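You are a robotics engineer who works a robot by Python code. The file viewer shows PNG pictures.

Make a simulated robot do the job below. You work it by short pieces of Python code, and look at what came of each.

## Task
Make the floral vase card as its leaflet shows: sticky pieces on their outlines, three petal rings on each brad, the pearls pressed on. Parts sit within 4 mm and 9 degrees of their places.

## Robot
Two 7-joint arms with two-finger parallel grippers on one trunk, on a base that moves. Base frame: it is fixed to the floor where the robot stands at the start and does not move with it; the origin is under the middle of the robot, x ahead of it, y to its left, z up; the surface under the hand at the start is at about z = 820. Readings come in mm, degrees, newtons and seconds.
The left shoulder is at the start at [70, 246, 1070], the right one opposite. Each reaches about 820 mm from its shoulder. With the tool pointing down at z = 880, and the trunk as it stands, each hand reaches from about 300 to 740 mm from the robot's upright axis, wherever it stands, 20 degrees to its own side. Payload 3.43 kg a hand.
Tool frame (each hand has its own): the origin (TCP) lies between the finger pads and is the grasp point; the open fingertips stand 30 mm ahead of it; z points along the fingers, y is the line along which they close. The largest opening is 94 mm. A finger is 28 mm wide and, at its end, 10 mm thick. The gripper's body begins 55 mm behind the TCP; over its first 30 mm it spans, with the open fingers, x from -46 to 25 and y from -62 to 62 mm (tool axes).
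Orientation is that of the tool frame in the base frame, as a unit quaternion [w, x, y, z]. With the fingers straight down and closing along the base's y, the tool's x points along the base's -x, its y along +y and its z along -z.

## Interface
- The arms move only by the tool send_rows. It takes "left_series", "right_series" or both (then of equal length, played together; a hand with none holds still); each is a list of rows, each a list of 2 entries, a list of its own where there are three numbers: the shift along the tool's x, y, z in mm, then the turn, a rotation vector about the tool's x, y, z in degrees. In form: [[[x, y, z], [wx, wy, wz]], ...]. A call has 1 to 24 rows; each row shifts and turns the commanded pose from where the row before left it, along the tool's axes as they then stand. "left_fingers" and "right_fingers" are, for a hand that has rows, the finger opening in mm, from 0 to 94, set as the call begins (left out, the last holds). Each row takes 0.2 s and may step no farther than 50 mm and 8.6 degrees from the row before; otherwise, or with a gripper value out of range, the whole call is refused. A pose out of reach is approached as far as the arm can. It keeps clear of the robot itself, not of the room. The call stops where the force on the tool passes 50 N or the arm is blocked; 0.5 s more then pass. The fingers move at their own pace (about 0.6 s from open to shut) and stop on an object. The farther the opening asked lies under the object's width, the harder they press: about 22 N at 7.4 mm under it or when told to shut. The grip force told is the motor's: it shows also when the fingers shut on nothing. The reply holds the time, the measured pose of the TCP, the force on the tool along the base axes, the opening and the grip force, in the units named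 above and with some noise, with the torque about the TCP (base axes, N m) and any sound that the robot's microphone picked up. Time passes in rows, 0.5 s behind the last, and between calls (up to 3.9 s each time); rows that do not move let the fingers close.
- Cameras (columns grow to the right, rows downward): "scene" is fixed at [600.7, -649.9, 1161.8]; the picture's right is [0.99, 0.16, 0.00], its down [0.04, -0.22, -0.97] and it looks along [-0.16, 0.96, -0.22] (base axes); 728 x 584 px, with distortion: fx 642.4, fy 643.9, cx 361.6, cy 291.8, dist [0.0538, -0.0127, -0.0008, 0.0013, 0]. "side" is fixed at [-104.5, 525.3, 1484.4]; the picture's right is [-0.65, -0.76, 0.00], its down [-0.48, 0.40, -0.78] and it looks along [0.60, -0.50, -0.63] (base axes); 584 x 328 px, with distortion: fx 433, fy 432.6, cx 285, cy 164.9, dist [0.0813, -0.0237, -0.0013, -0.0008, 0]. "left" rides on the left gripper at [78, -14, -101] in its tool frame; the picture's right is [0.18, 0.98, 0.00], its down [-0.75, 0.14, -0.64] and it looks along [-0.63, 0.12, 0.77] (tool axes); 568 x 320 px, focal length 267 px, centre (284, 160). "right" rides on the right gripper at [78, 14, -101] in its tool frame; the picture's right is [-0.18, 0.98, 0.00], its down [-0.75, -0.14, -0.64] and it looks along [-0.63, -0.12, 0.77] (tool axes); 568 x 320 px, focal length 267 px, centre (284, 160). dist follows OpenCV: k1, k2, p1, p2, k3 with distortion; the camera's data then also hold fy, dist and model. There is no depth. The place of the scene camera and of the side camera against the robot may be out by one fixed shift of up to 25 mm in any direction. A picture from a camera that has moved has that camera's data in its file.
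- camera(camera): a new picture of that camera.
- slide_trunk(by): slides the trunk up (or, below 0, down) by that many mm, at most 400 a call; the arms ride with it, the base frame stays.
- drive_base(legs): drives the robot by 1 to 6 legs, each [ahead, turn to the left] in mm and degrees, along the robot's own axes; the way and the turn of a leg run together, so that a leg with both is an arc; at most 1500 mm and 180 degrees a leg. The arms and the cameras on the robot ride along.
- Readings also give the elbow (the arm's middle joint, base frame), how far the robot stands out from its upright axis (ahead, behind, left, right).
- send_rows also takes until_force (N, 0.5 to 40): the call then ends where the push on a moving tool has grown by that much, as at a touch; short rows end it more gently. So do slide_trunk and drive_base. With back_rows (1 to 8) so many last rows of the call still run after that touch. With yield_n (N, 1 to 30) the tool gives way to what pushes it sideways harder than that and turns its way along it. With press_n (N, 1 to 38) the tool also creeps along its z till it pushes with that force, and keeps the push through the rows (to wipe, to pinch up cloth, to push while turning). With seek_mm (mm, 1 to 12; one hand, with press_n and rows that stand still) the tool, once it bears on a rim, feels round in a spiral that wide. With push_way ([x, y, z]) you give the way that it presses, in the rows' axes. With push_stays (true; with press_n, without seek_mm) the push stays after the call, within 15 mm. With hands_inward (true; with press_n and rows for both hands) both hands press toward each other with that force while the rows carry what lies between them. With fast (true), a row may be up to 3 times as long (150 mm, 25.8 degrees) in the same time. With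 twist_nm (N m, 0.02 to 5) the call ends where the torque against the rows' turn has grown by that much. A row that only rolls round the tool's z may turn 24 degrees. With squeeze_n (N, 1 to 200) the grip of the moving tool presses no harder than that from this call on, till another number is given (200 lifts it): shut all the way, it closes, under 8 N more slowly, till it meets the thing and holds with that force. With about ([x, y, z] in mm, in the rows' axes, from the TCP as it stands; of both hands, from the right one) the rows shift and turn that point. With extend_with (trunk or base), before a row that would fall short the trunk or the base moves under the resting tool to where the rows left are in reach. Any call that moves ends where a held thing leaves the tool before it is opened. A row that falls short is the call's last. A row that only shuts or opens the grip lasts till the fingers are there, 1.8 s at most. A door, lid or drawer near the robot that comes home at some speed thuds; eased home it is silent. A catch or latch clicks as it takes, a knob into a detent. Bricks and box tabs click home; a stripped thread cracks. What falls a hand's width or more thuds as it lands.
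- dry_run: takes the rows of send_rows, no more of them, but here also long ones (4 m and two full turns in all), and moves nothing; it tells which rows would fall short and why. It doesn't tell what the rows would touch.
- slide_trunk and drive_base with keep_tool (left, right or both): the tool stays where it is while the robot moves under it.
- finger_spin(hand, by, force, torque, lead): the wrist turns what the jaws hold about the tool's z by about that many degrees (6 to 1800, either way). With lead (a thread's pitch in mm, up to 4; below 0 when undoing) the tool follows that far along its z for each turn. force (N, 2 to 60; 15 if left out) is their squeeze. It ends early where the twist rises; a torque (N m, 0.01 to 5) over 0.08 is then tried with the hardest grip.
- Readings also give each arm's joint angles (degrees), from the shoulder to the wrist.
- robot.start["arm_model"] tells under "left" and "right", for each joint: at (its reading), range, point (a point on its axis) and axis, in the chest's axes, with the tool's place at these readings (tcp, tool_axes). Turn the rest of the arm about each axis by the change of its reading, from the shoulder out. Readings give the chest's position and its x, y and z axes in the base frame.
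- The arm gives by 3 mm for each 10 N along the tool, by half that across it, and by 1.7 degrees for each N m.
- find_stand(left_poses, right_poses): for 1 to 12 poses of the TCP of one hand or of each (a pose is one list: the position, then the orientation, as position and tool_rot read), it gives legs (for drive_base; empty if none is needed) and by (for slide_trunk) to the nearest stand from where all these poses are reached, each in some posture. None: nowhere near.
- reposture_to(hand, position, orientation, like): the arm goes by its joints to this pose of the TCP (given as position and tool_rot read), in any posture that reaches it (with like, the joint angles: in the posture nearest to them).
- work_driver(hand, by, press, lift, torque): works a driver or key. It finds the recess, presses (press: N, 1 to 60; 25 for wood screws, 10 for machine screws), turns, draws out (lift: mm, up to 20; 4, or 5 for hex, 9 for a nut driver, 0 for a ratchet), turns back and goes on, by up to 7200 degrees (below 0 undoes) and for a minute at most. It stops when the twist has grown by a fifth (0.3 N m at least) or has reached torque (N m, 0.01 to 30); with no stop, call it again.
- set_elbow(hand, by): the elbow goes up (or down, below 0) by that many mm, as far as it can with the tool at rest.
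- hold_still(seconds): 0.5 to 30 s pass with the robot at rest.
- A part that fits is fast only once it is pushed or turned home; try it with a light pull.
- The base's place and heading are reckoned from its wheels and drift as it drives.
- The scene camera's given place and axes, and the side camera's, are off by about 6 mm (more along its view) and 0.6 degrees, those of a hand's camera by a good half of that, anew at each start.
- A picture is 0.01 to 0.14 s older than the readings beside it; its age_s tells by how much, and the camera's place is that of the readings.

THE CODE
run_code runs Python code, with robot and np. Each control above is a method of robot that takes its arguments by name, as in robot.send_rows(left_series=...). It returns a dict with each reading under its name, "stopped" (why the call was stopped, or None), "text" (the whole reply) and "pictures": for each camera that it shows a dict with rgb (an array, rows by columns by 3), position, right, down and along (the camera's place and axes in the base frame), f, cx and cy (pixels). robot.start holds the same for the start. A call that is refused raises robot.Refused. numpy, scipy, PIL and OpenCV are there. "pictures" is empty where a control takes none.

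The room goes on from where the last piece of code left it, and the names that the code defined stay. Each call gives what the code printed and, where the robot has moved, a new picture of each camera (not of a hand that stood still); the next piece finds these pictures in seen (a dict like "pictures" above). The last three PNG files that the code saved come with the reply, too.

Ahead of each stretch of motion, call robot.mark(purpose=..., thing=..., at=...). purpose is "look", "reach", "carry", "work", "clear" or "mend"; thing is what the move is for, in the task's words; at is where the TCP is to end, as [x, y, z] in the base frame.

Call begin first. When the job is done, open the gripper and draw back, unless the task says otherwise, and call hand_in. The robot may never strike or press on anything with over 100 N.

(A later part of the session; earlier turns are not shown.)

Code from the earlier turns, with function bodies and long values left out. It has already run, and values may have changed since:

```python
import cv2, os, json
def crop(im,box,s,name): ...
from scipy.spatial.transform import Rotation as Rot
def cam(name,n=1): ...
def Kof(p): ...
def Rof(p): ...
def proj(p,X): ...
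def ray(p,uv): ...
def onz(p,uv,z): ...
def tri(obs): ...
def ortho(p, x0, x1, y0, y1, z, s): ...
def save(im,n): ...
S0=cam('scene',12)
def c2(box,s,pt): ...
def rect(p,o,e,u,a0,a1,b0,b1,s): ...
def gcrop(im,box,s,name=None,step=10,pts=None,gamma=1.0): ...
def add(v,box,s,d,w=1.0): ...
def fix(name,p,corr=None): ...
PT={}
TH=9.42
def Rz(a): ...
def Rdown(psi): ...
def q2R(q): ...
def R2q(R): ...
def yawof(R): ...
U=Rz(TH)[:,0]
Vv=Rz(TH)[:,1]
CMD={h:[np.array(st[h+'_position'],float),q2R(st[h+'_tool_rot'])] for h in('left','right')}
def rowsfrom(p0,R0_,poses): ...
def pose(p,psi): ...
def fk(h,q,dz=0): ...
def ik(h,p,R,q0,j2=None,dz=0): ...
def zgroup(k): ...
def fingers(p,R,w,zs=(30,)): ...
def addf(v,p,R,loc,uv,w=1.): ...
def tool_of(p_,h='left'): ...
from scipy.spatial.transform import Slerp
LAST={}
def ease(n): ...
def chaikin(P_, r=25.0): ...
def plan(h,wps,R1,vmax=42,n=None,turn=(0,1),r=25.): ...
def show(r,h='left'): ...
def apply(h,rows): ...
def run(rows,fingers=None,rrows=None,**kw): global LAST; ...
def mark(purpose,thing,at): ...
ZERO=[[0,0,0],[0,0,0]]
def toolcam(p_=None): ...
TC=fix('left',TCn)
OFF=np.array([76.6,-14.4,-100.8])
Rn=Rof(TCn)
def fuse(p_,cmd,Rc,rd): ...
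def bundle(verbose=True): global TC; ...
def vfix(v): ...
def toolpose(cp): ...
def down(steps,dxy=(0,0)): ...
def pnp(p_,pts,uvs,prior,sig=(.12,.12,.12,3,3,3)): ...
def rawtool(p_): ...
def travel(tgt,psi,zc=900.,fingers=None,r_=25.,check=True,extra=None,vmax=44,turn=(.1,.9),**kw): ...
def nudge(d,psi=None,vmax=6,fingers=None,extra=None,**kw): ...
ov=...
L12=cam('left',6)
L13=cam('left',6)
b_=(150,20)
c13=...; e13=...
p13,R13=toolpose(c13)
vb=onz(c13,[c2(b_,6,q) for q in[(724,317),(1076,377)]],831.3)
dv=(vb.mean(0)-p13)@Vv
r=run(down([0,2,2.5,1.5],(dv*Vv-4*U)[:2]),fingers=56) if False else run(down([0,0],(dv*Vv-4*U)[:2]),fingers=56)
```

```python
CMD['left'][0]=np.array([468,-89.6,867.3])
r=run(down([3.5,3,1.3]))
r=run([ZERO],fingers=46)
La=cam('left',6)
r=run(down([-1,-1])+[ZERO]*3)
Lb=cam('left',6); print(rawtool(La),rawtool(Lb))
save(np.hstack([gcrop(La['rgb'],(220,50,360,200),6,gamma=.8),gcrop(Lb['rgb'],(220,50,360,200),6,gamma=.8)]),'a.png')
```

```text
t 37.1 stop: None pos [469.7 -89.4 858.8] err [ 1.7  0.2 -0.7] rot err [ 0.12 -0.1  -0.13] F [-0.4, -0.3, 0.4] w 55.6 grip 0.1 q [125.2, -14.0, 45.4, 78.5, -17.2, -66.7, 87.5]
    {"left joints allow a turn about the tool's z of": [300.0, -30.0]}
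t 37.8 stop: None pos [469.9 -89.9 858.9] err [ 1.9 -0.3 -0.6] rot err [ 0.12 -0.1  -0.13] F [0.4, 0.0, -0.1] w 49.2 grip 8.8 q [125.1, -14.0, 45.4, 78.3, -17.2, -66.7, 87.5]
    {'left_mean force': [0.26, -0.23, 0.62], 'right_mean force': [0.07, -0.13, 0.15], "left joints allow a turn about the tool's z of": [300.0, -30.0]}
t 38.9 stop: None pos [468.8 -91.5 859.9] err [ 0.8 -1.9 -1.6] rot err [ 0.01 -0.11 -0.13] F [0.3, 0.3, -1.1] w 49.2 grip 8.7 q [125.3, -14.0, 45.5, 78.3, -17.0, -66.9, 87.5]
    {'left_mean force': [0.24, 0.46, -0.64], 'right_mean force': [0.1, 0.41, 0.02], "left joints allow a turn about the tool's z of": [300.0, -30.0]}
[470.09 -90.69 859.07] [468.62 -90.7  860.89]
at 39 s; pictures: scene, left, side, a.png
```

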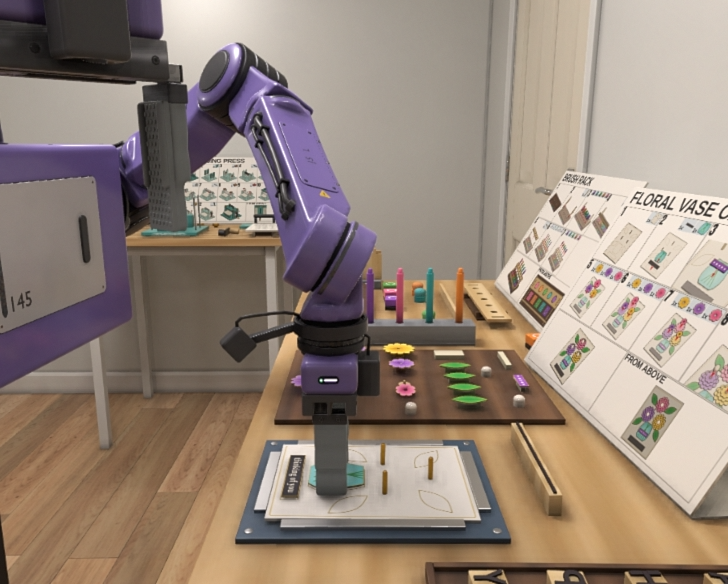

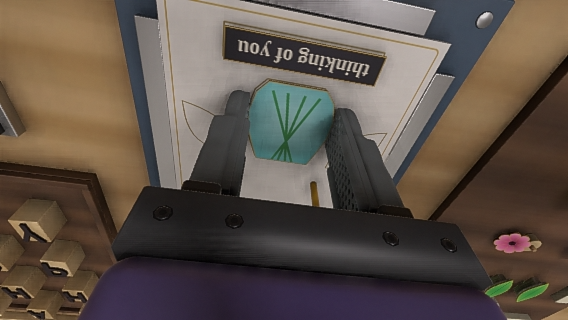

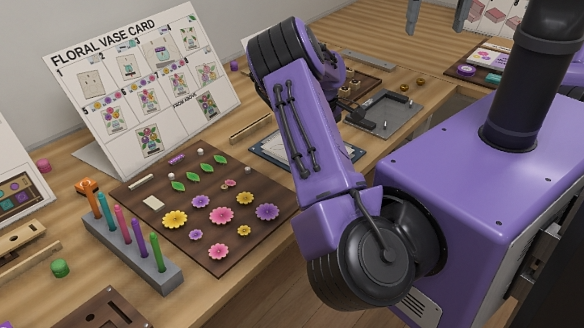

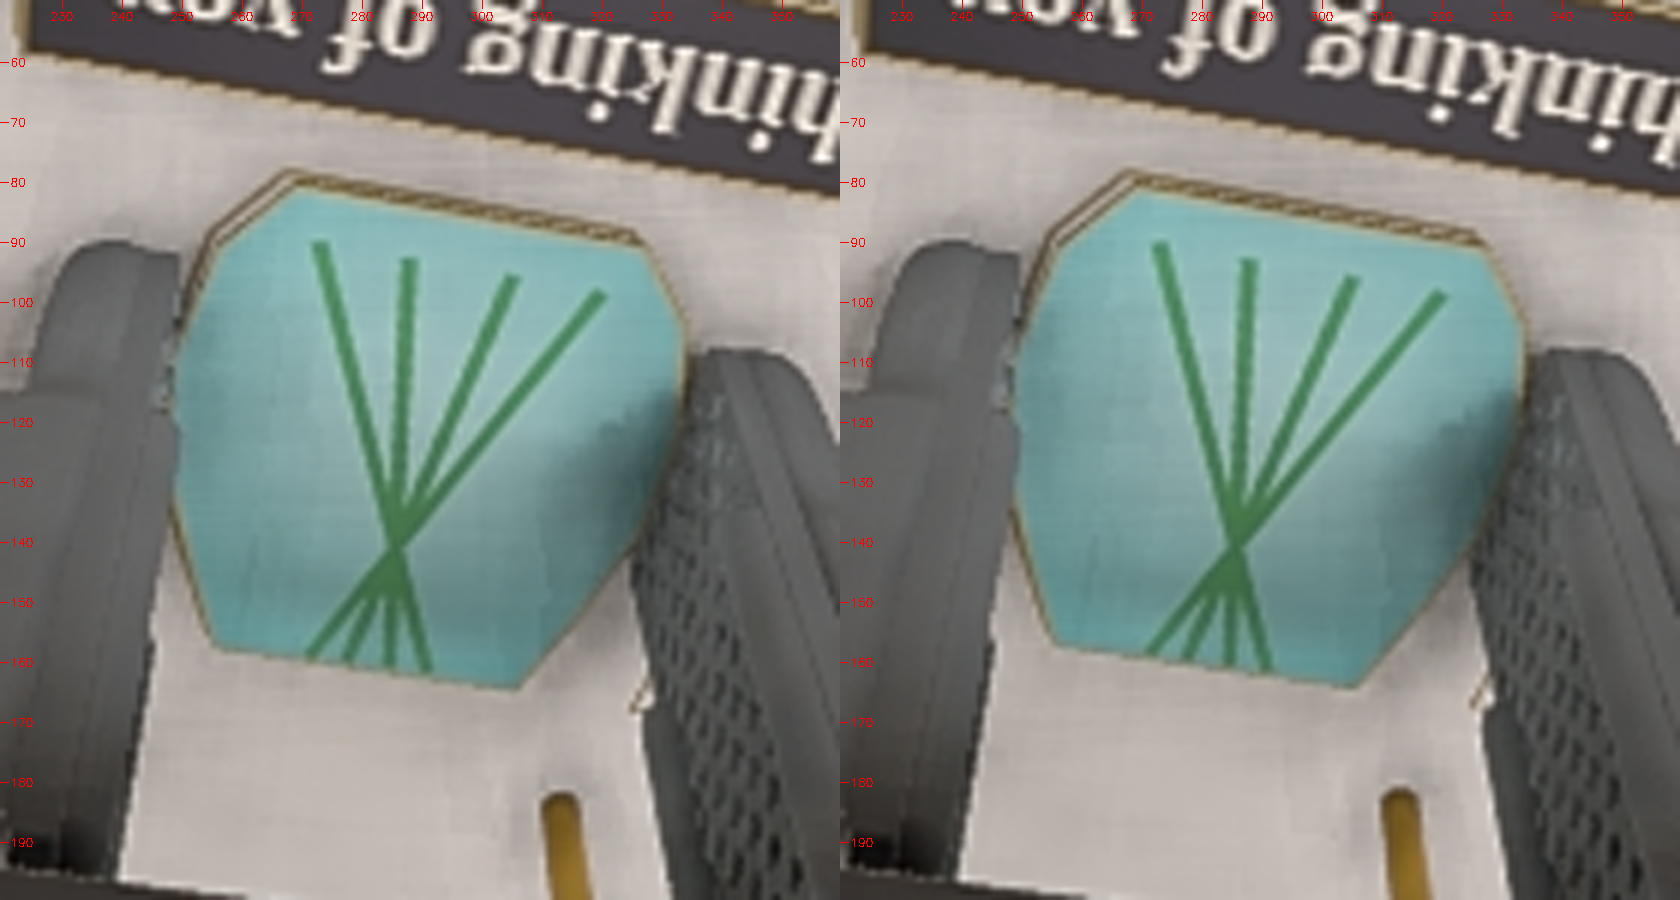

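```python
Sb=cam('scene',6)
mark('clear','vase (sticky piece)',[469,-90,859])
r=run(down([1.1,1.0]))
CMD['left'][0]=np.array([469.2,-90.2,859.2])
rc=np.mean([PT['ri'+k] for k in('BL','BR','TL','TR')],0); d=PT['riBL']+PT['riTL']-PT['riBR']-PT['riTR']; print(rc,np.linalg.norm(d)/2,np.degrees(np.arctan2(d[1],d[0]))-90)
tgt=rc+[0,0,30+10]
r=run([ZERO],fingers=55)
mark('reach','ribbon (sticky piece)',tgt)
r=travel(tgt,TH,zc=905)
S14=cam('scene',10); L14=cam('left',8); F14=fuse(L14,*CMD['left'],r['left_position']); print(rawtool(L14)-CMD['left'][0])
cp=[PT[k] for k in PT if k[0] in'oc' or k[:2] in('bL','bR','bT')]
save(np.vstack([gcrop(S14['rgb'],(255,432,495,530),7,pts=proj(fix('scene',S14),cp)),gcrop(S0['rgb'],(255,432,495,530),7,pts=proj(fix('scene',S0),cp))]),'a.png')
gcrop(L14['rgb'],(190,60,390,170),8,'b.png',gamma=.7,pts=proj(fix('left',F14),[PT[k] for k in PT if k[:2]=='ri']))
```

```text
t 39.4 stop: None pos [469.3 -89.3 861. ] err [1.3 0.3 1.6] rot err [ 0.12 -0.1  -0.13] F [0.3, -0.7, 0.0] w 49.2 grip 8.3 q [125.5, -13.9, 45.5, 78.7, -17.1, -66.7, 87.6]
    {"left joints allow a turn about the tool's z of": [300.0, -30.0]}
[669.56 188.04 837.07] 42.17767428786499 9.812330692030386
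t 40.0 stop: None pos [469.4 -89.4 861. ] err [0.2 0.8 1.8] rot err [ 0.12 -0.1  -0.13] F [0.0, 0.5, -1.2] w 55.1 grip 0.1 q [125.5, -13.9, 45.4, 78.6, -17.0, -66.7, 87.6]
    {'left_mean force': [-0.19, 0.29, 0.08], 'right_mean force': [-0.16, 0.12, 0.09], "left joints allow a turn about the tool's z of": [300.0, -30.0]}
t 42.9 stop: None pos [667.6 191.4 876.2] err [-1.96  3.36 -0.87] rot err [ 0.11  0.01 -0.13] F [-0.9, -0.2, 0.0] w 55.1 grip 0.0 q [109.1, 9.4, 36.5, 45.2, -13.8, -87.1, 53.0]
    {"left joints allow a turn about the tool's z of": [240.0, -130.0]}
[-2.97  3.58 -0.1 ]
at 43 s; pictures: scene, left, side, a.png, b.png
```

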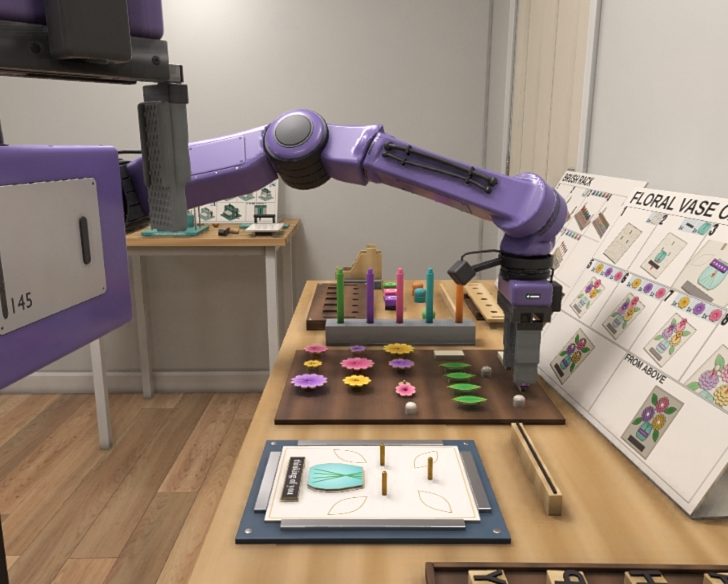

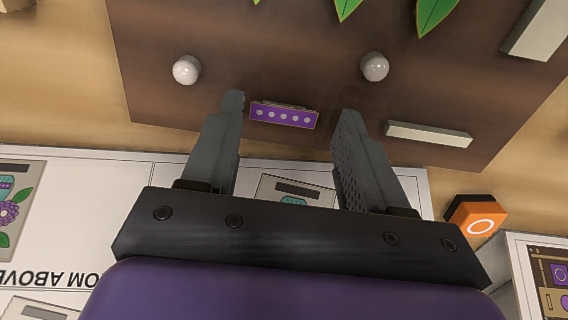

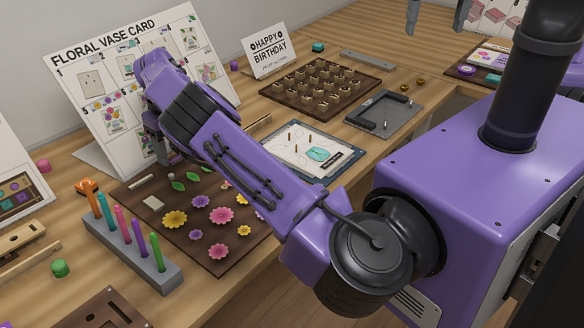

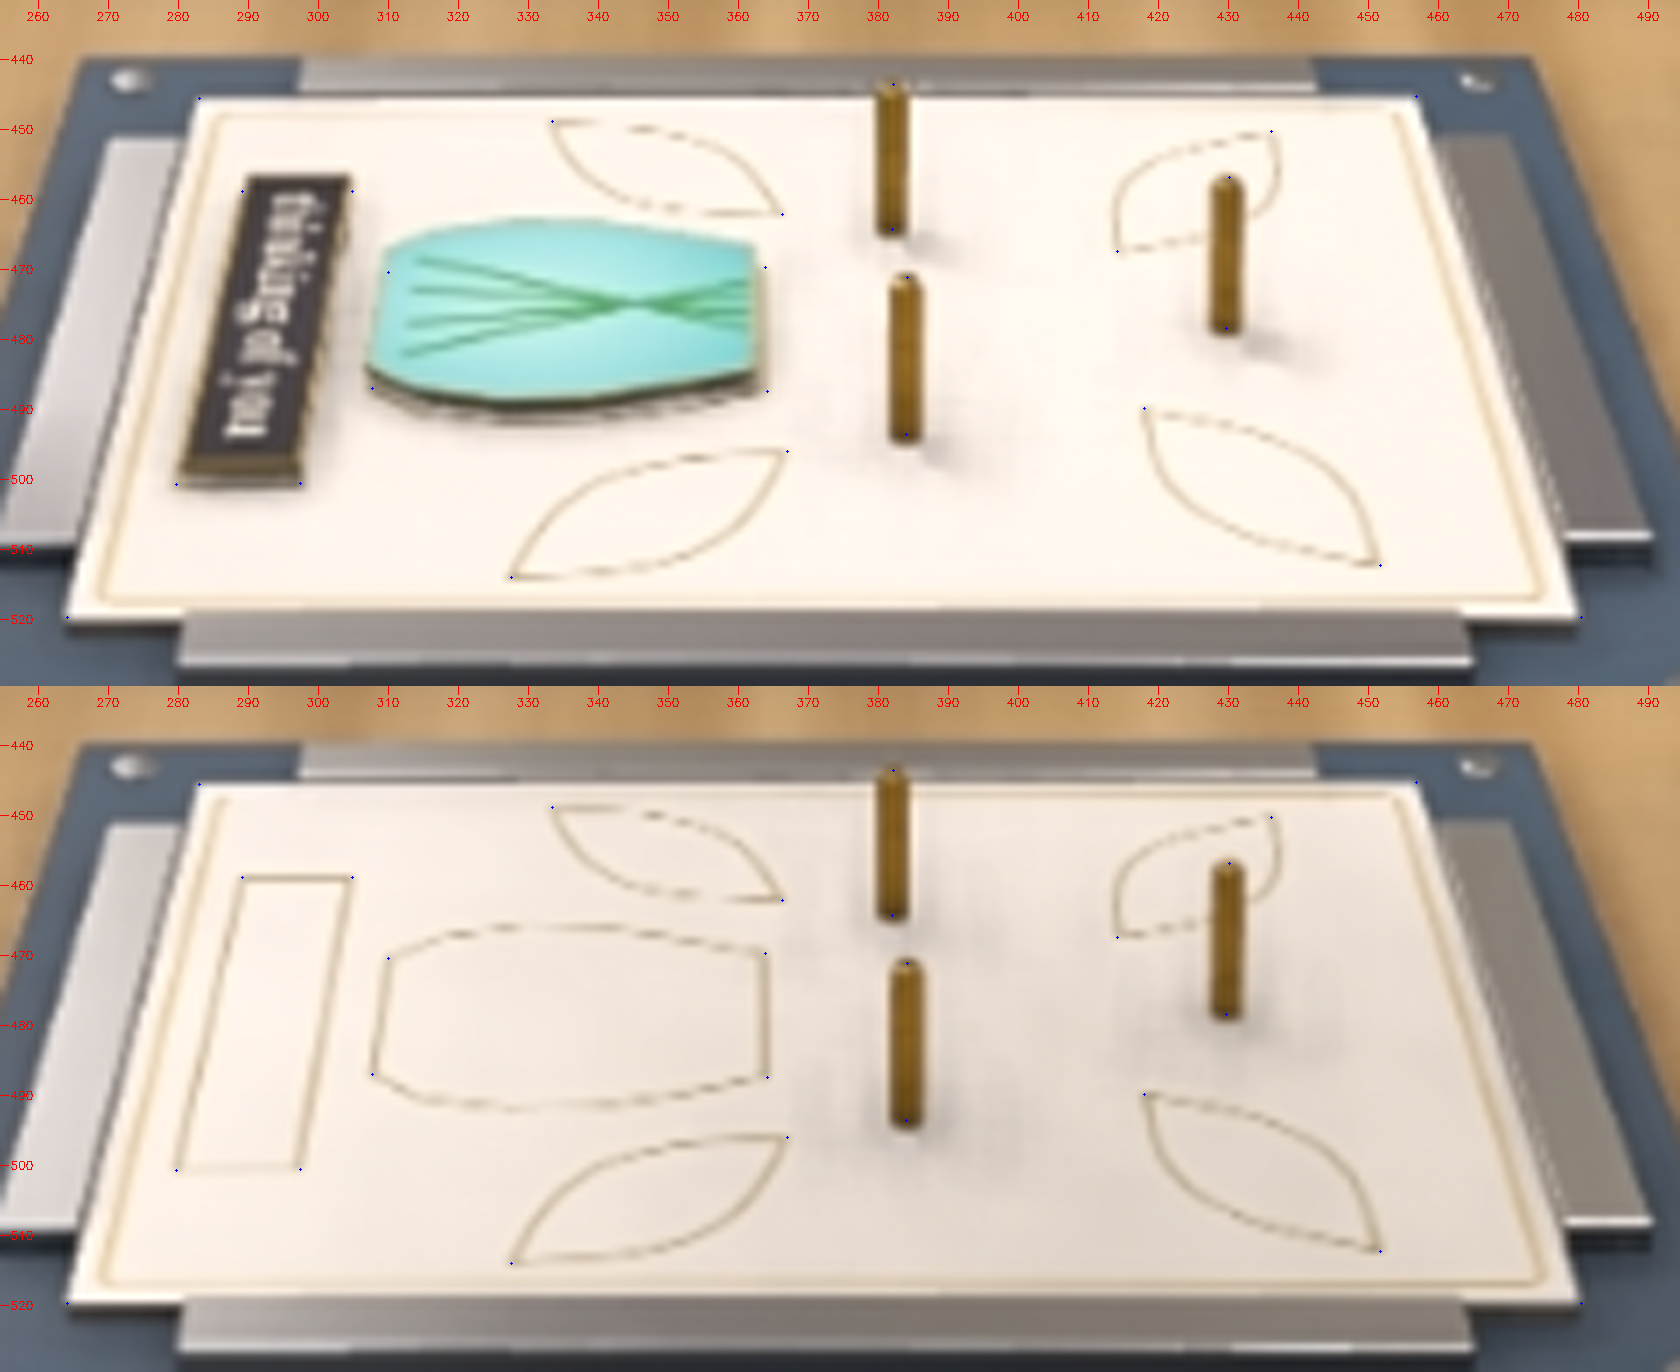

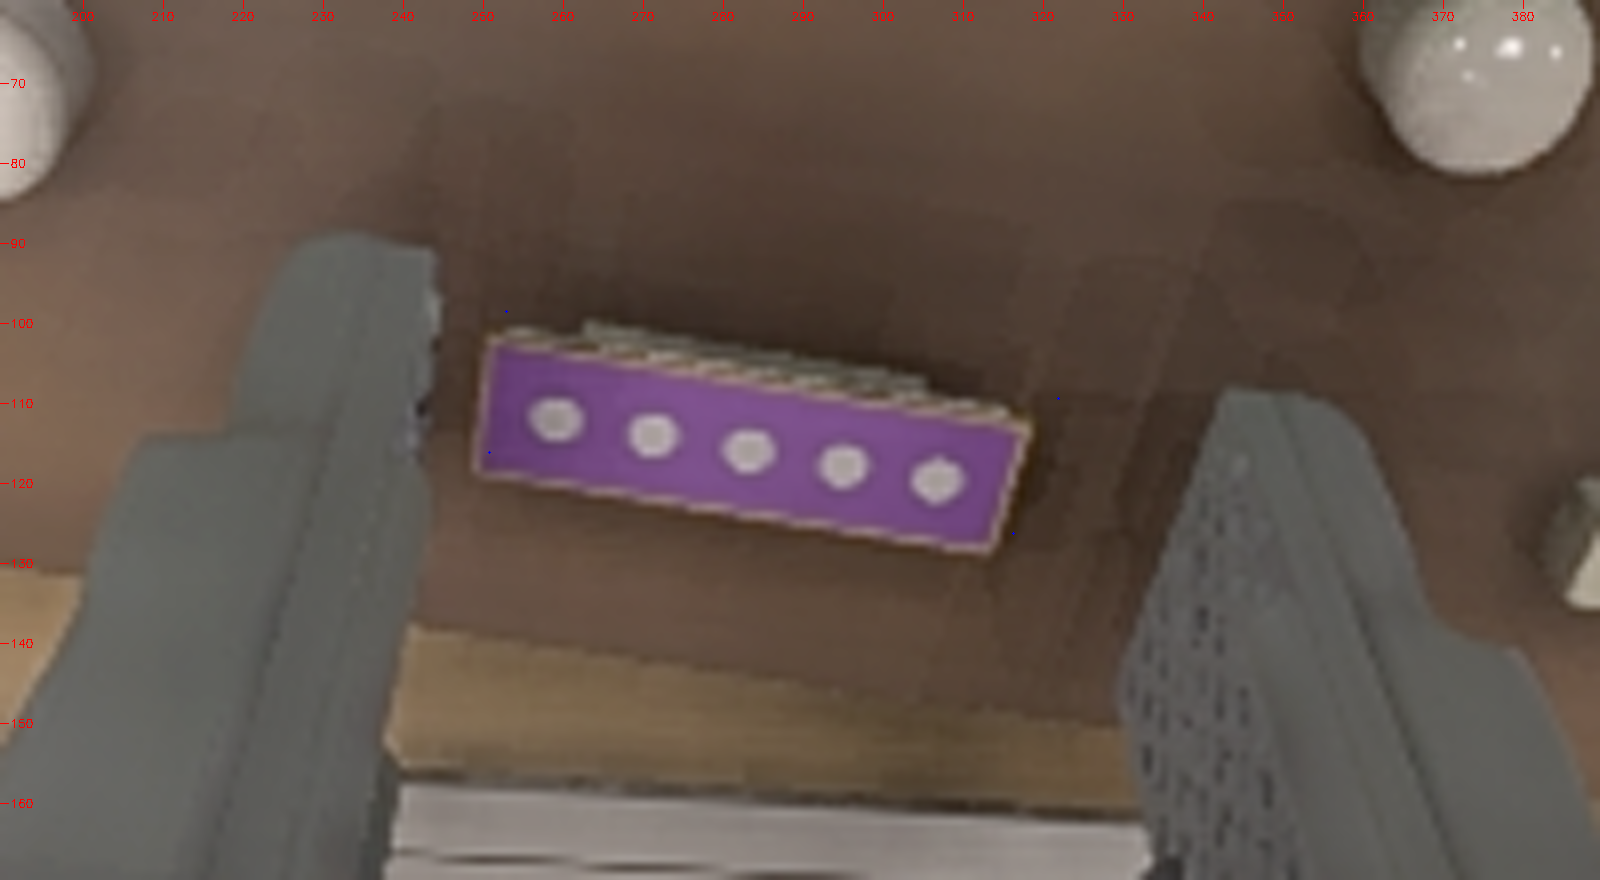

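```python
b_=(190,60); RI=['riBR','riBL','riTR','riTL']
c14,e14=pnp(L14,RI,[c2(b_,8,q) for q in[(487,335),(1033,424),(472,475),(993,555)]],fuse(L14,r['left_position'],Rdown(TH),r['left_position']),sig=(.12,.12,.12,1,1,1)); p14,R14=toolpose(c14); print(p14,e14,rawtool(L14))
CMD['left'][0]=p14.copy()
want=rc+[0,0,30-2.3]; print(want-p14)
mark('reach','ribbon (sticky piece)',want)
d=want-p14
r=run(rowsfrom(*CMD['left'],[(p14+d*np.array([f,f,g]),Rdown(TH)) for f,g in[(.6,.2),(1,.55),(1,.85),(1,1)]]),fingers=51)
r=run([ZERO],fingers=36)
L15=cam('left',6); print(rawtool(L15))
gcrop(L15['rgb'],(190,60,390,170),8,'b.png',gamma=.7)
```

```text
[665.84 190.86 876.5 ] 0.29891289537994226 [666.59 191.61 876.97]
[  3.72  -2.83 -11.73]
t 44.1 stop: None pos [672.4 187.1 865. ] err [ 2.84 -0.94  0.23] rot err [ 0.11  0.01 -0.13] F [-0.1, 0.3, 0.1] w 51.0 grip 0.0 q [106.6, 7.8, 36.6, 41.5, -13.3, -87.5, 52.4]
    {"left joints allow a turn about the tool's z of": [240.0, -130.0]}
t 45.1 stop: None pos [671.4 186.8 865.2] err [ 1.84 -1.24  0.43] rot err [ 0.11  0.01 -0.13] F [-0.1, -0.3, -0.1] w 41.3 grip 13.6 q [106.7, 7.8, 36.5, 41.8, -13.4, -87.4, 52.5]
    {'left_mean force': [-0.36, 0.45, 0.12], 'right_mean force': [0.2, 0.21, 0.26], "left joints allow a turn about the tool's z of": [240.0, -130.0]}
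[670.48 186.02 866.25]
at 45 s; pictures: scene, left, side, b.png
```

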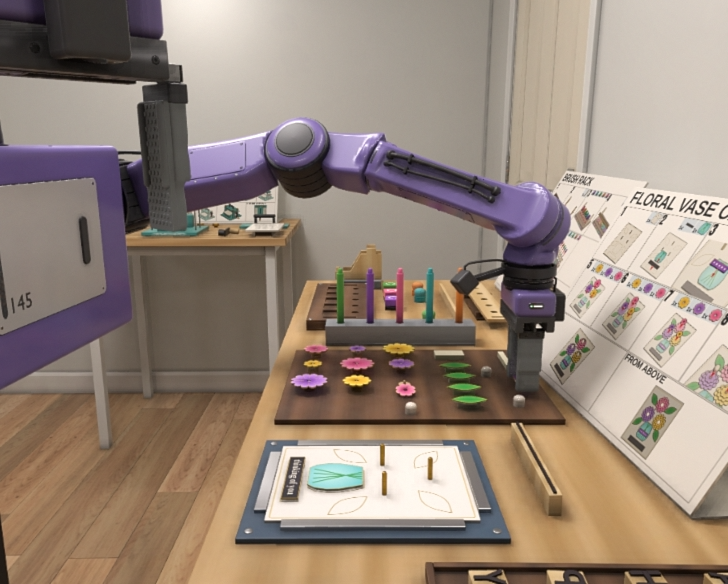

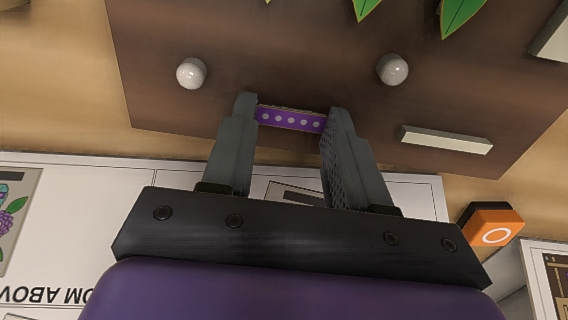

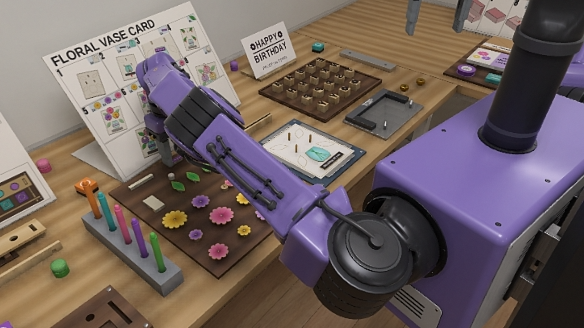

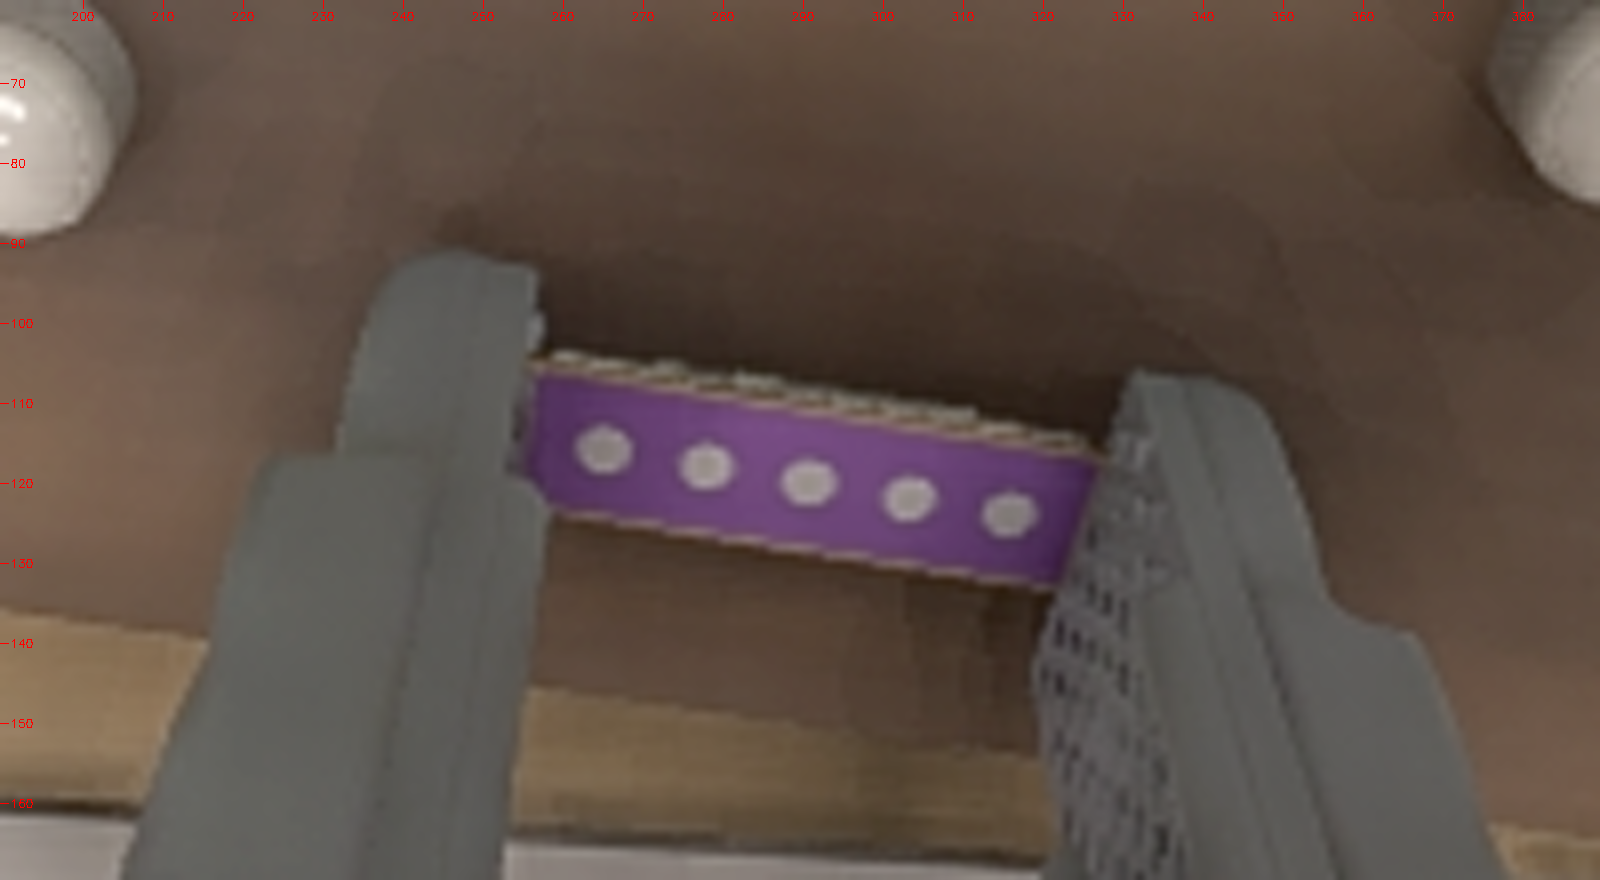

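```python
mid=c2((190,60),8,(808,481)); off=onz(TC,[mid],28.3)[0]; print(off, onz(TC,[c2((190,60),8,(604,449)),c2((190,60),8,(1009,514))],28.3))
CMD['left'][0]=np.array([670.0,187.5,865.3])
rt=ov-6.4*U+.35*Vv; print(rt)
tgt=rt-Rdown(TH)@np.array([off[0],off[1],0])+[0,0,30+4+9]
mark('carry','ribbon (sticky piece)',tgt-[0,0,8])
r=travel(tgt,TH,zc=905)
L16=cam('left',8); F16=fuse(L16,*CMD['left'],r['left_position']); print(rawtool(L16)-CMD['left'][0])
gcrop(L16['rgb'],(150,20,430,210),6,'b.png',gamma=.8,pts=proj(fix('left',F16),[PT[k] for k in PT if k[0] in'oc' or k[:2] in('bL','bR','bT')]))
```

```text
[ 1.42  0.   28.3 ] [[  1.34 -14.9   28.3 ]
 [  1.39  15.07  28.3 ]]
[466.84 -90.13 827.28]
t 48.1 stop: None pos [468.6 -91.7 870.4] err [ 0.36 -1.8   0.12] rot err [ 0.23  0.02 -0.24] F [-0.3, -0.5, -0.1] w 41.3 grip 12.9 q [126.2, -13.8, 46.1, 77.9, -15.9, -68.5, 87.7]
    {"left joints allow a turn about the tool's z of": [300.0, -20.0]}
[ 1.18 -2.25 -0.54]
at 48 s; pictures: scene, left, side, b.png
```

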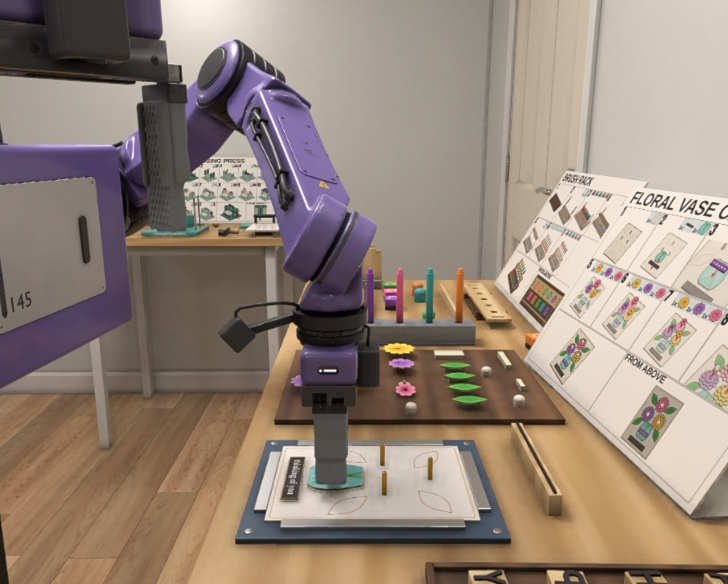

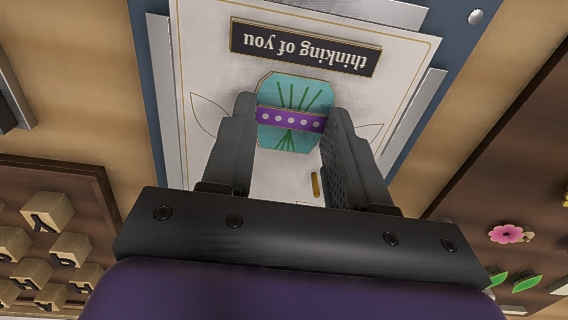

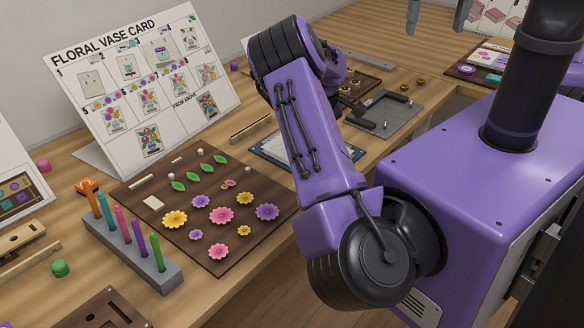

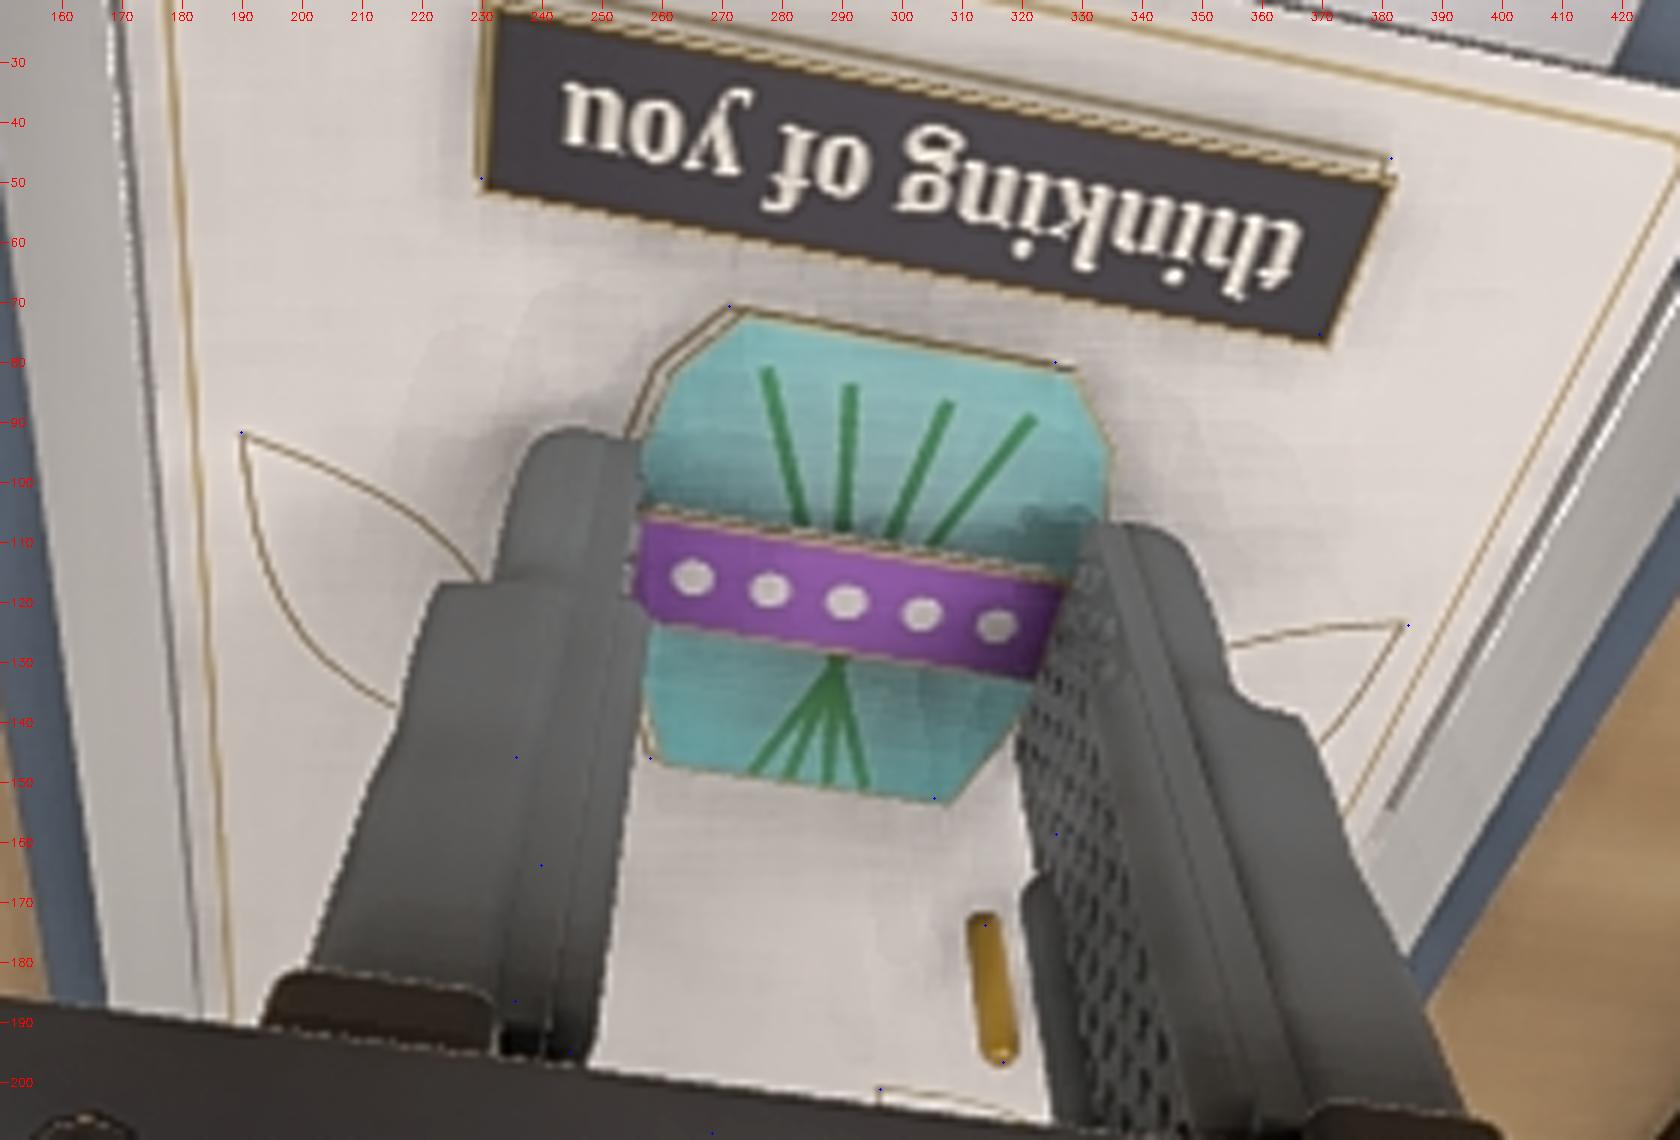

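```python
def slide(d,fr=((.6,.25),(1,.6),(1,.87),(1,1)),psi=None,**kw):
    p0,R0_=CMD['left']; d=np.array(d,float); R1=R0_ if psi is None else Rdown(psi); sl=Slerp([0,1],Rot.from_matrix([R0_,R1]))
    return run(rowsfrom(p0,R0_,[(p0+d*np.array([f,f,g]),sl([f]).as_matrix()[0]) for f,g in fr]),**kw)
p16=F16['tool'][0]; CMD['left'][0]=p16.copy(); want=np.array([tgt[0],tgt[1],862.2]); print(want-p16)
mark('carry','ribbon (sticky piece)',want)
r=slide(want-p16)
mark('work','ribbon (sticky piece)',want+[0,0,2.5])
r=run([ZERO]+down([-4,-5]),fingers=47)
L17=cam('left',6)
r=run([ZERO]*8,fingers=12,press_n=12)
L18=cam('left',6); print(rawtool(L17),rawtool(L18))
save(np.hstack([gcrop(L17['rgb'],(220,50,360,200),6,gamma=.8),gcrop(L18['rgb'],(220,50,360,200),6,gamma=.8)]),'a.png')
```

```text
[-0.44  1.16 -7.96]
t 49.5 stop: None pos [470.5 -89.  862.4] err [2.26 0.9  0.2 ] rot err [ 0.12 -0.1  -0.24] F [-0.7, -0.3, -0.2] w 41.3 grip 12.7 q [125.5, -14.0, 45.4, 78.0, -16.4, -67.5, 87.3]
    {"left joints allow a turn about the tool's z of": [300.0, -30.0]}
t 50.8 stop: None pos [470.1 -90.3 871.6] err [ 1.86 -0.4   0.4 ] rot err [ 0.23  0.02 -0.24] F [-0.1, 0.4, 0.5] w 47.2 grip 0.1 q [126.5, -13.8, 45.9, 78.1, -15.6, -68.4, 87.5]
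    {"left joints allow a turn about the tool's z of": [300.0, -30.0]}
t 52.7 stop: None pos [469.8 -90.4 865.8] err [ 1.56 -0.5  -5.4 ] rot err [ 0.12 -0.1  -0.24] F [-1.1, 1.6, 12.3] w 12.1 grip 0.1 q [125.8, -14.2, 45.3, 77.9, -16.0, -67.4, 87.1]
    {'left_mean force': [-0.4, 0.71, 7.7], 'right_mean force': [-0.21, 0.18, -0.15], "left joints allow a turn about the tool's z of": [300.0, -20.0]}
[468.18 -90.03 870.18] [469.4  -90.64 864.44]
at 53 s; pictures: scene, left, side, a.png
```

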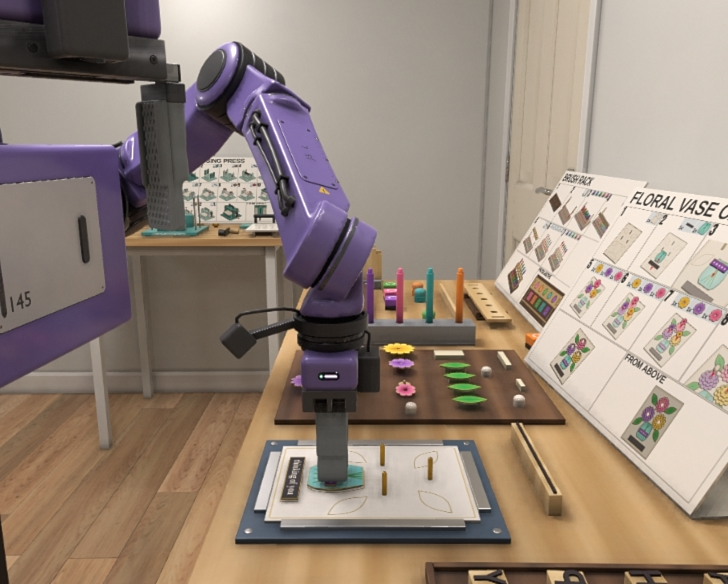

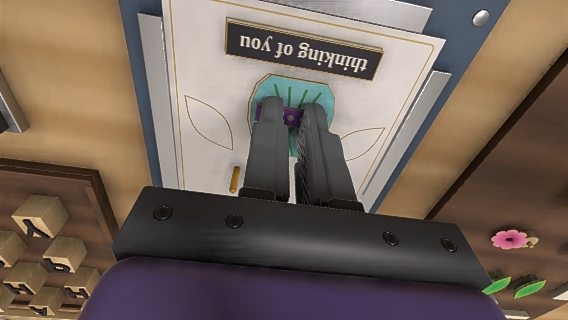

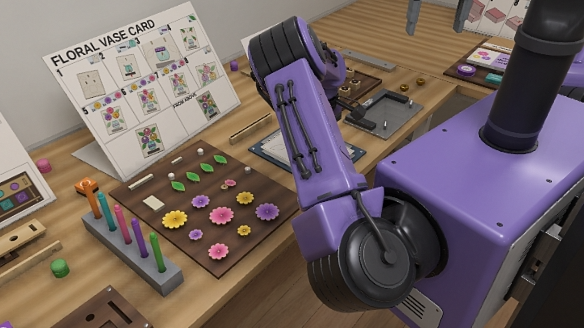

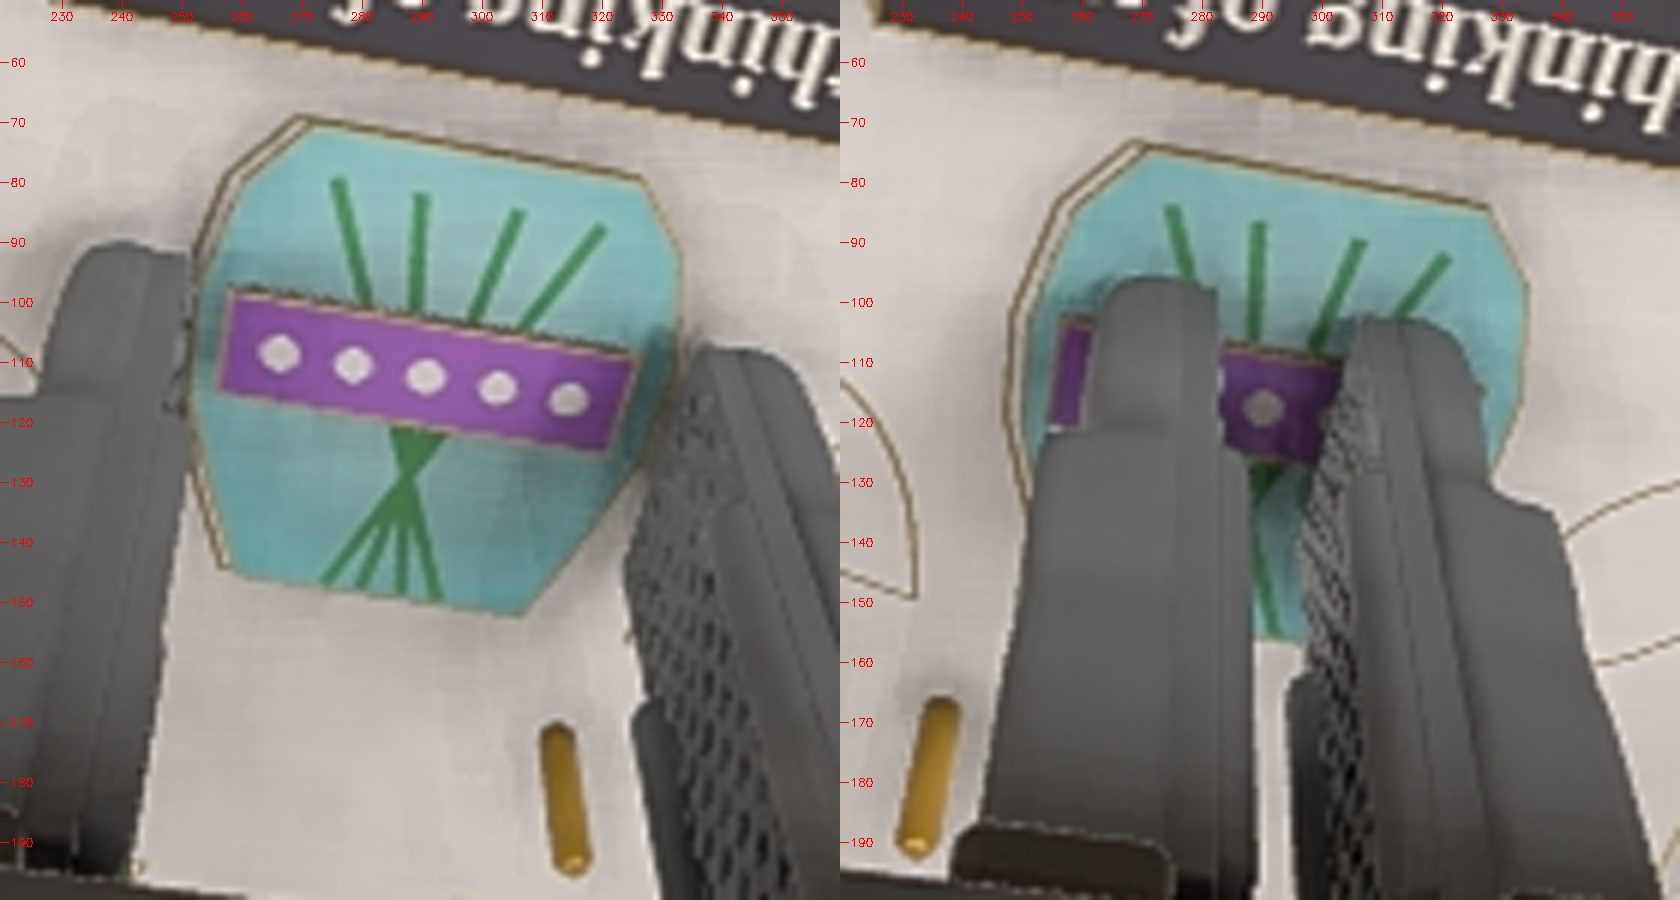

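```python
def snap(n=6):
    p_=cam('left',n); Rcam=Rof(p_).T@Rn
    Rt=Rot.from_matrix([Rcam,q2R(LAST['left_tool_rot']),CMD['left'][1]]).mean().as_matrix()
    pt=(np.array(LAST['left_position'])+(p_['position']-Rcam@OFF))/2
    q=dict(p_); q['position']=pt+Rt@OFF; q['right'],q['down'],q['along']=Rn@Rt.T; q['tool']=(pt,Rt)
    c=fix('left',q); c['un']=q
    return c
def tcview(rgb): c=dict(TC); c['rgb']=rgb; return c
def orthoT(rgb,z,x0,x1,y0,y1,s):
    xs=np.arange(x0,x1,1/s); ys=np.arange(y0,y1,1/s); X,Y=np.meshgrid(xs,ys,indexing='ij')
    uv=proj(TC,np.stack([X.ravel(),Y.ravel(),np.full(X.size,z)],1)).astype(np.float32)
    return cv2.remap(rgb,uv[:,0].reshape(X.shape),uv[:,1].reshape(X.shape),cv2.INTER_CUBIC),X,Y
def leafT(rgb,z,cx=0):
    im,X,Y=orthoT(rgb,z,cx-36,cx+36,-20,20,8); f=im.astype(float)
    m=((f[...,1]-f[...,2]>22)&(f[...,1]-f[...,0]>8)).astype(np.uint8)
    m=cv2.morphologyEx(m,cv2.MORPH_CLOSE,np.ones((5,5),np.uint8))
    n,lab,st_,cen=cv2.connectedComponentsWithStats(m); k=1+np.argmax(st_[1:,4]); mm=lab==k
    Pp=np.c_[X[mm],Y[mm]]; c=Pp.mean(0); w,v=np.linalg.eigh(np.cov(Pp.T)); a=v[:,1]*np.sign(v[0,1]); t=(Pp-c)@a
    t0,t1=np.percentile(t,[.1,99.9]); A=Pp[t<t0+6].mean(0); B=Pp[t>t1-6].mean(0); a=(B-A)/np.linalg.norm(B-A)
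    c=(A+B)/2; return c,np.degrees(np.arctan2(a[1],a[0])),t1-t0
c17,e17=pnp(L17,['ovBR','ovTR','bL0'],[c2((220,50),6,q) for q in[(297,115),(221,567),(557,738)]],fuse(L17,[469.2,-90.2,870.8],Rdown(TH),[470.1,-90.3,871.6]),sig=(.12,.12,.12,1,1,1))
m_=onz(c17,[c2((220,50),6,(426,377))],833.9)[0]-ov; print('ribbon vs outline centre u,v',m_@U,m_@Vv,e17)
LEAF={i:(PT[f'l{i}b']+PT[f'l{i}t'])/2 for i in(1,2,3,4)}
OUT={}
for k in('BL','BR','TL','TR'):
    a,b=PT[f'o{k}i'],PT[f'o{k}o']; d=(a-b) if k[0]=='B' else (b-a); OUT[k]=((a+b)/2,np.degrees(np.arctan2(d[1],d[0])),np.linalg.norm(d))
print(LEAF,OUT)
def after_press(): 
    p=np.array(LAST['left_position']); CMD['left'][0]=np.array([(p[0]+CMD['left'][0][0])/2,(p[1]+CMD['left'][0][1])/2,p[2]-6.])
def leaf_hover(i,sh):
    tgt=LEAF[i]+sh*U+[0,0,30+10]; mark('reach',f'leaf {i} (sticky piece)',tgt-[0,0,12])
    r=travel(tgt,TH,zc=905,fingers=31)
    c=snap(); pt,Rt=c['tool']; z=pt[2]-LEAF[i][2]
    cen,ang,ln=leafT(c['rgb'],z,sh); w=pt+Rt@np.r_[cen,z]
    print('leaf in tool',cen,ang,ln,'z',z,'world',w,'vs',LEAF[i]); return c,cen,ang,z
after_press()
c,cen,ang,z=leaf_hover(1,-6.5)
gcrop(c['rgb'],(190,50,390,190),5,'a.png',gamma=.7,pts=proj(c,[PT['l1b'],PT['l1t']]))
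```

```text
ribbon vs outline centre u,v -5.400212604926944 0.6119858523322115 0.25957360761643145
{1: array([601.71, 109.98, 837.12]), 2: array([594.73, 151.47, 837.12]), 3: array([587.9 , 192.74, 837.12]), 4: array([581.04, 234.01, 837.12])} {'BL': (array([477.43, -40.74, 827.28]), np.float64(-30.352917949148686), np.float64(45.93054201618798)), 'BR': (array([ 492.8 , -133.61,  827.28]), np.float64(49.232083115417076), np.float64(46.207987389414356)), 'TL': (array([557.2 , -34.7 , 827.28]), np.float64(63.880031339364564), np.float64(45.73792919913092)), 'TR': (array([ 570.61, -113.86,  827.28]), np.float64(-45.01497647146006), np.float64(46.080678566744105))}
t 55.0 stop: None pos [596.3 108.8 876.3] err [ 1.01 -0.11 -0.82] rot err [ 0.11  0.01 -0.02] F [-0.3, -0.2, 0.1] w 31.1 grip 0.0 q [120.5, 8.2, 36.7, 70.9, -18.9, -74.8, 65.2]
    {"left joints allow a turn about the tool's z of": [270.0, -130.0]}
leaf in tool [-6.25  0.5 ] -0.26606392142947477 41.75019801569603 z 39.1485918391287 world [601.98 110.19 837.12] vs [601.71 109.98 837.12]
at 55 s; pictures: scene, left, side, a.png
```

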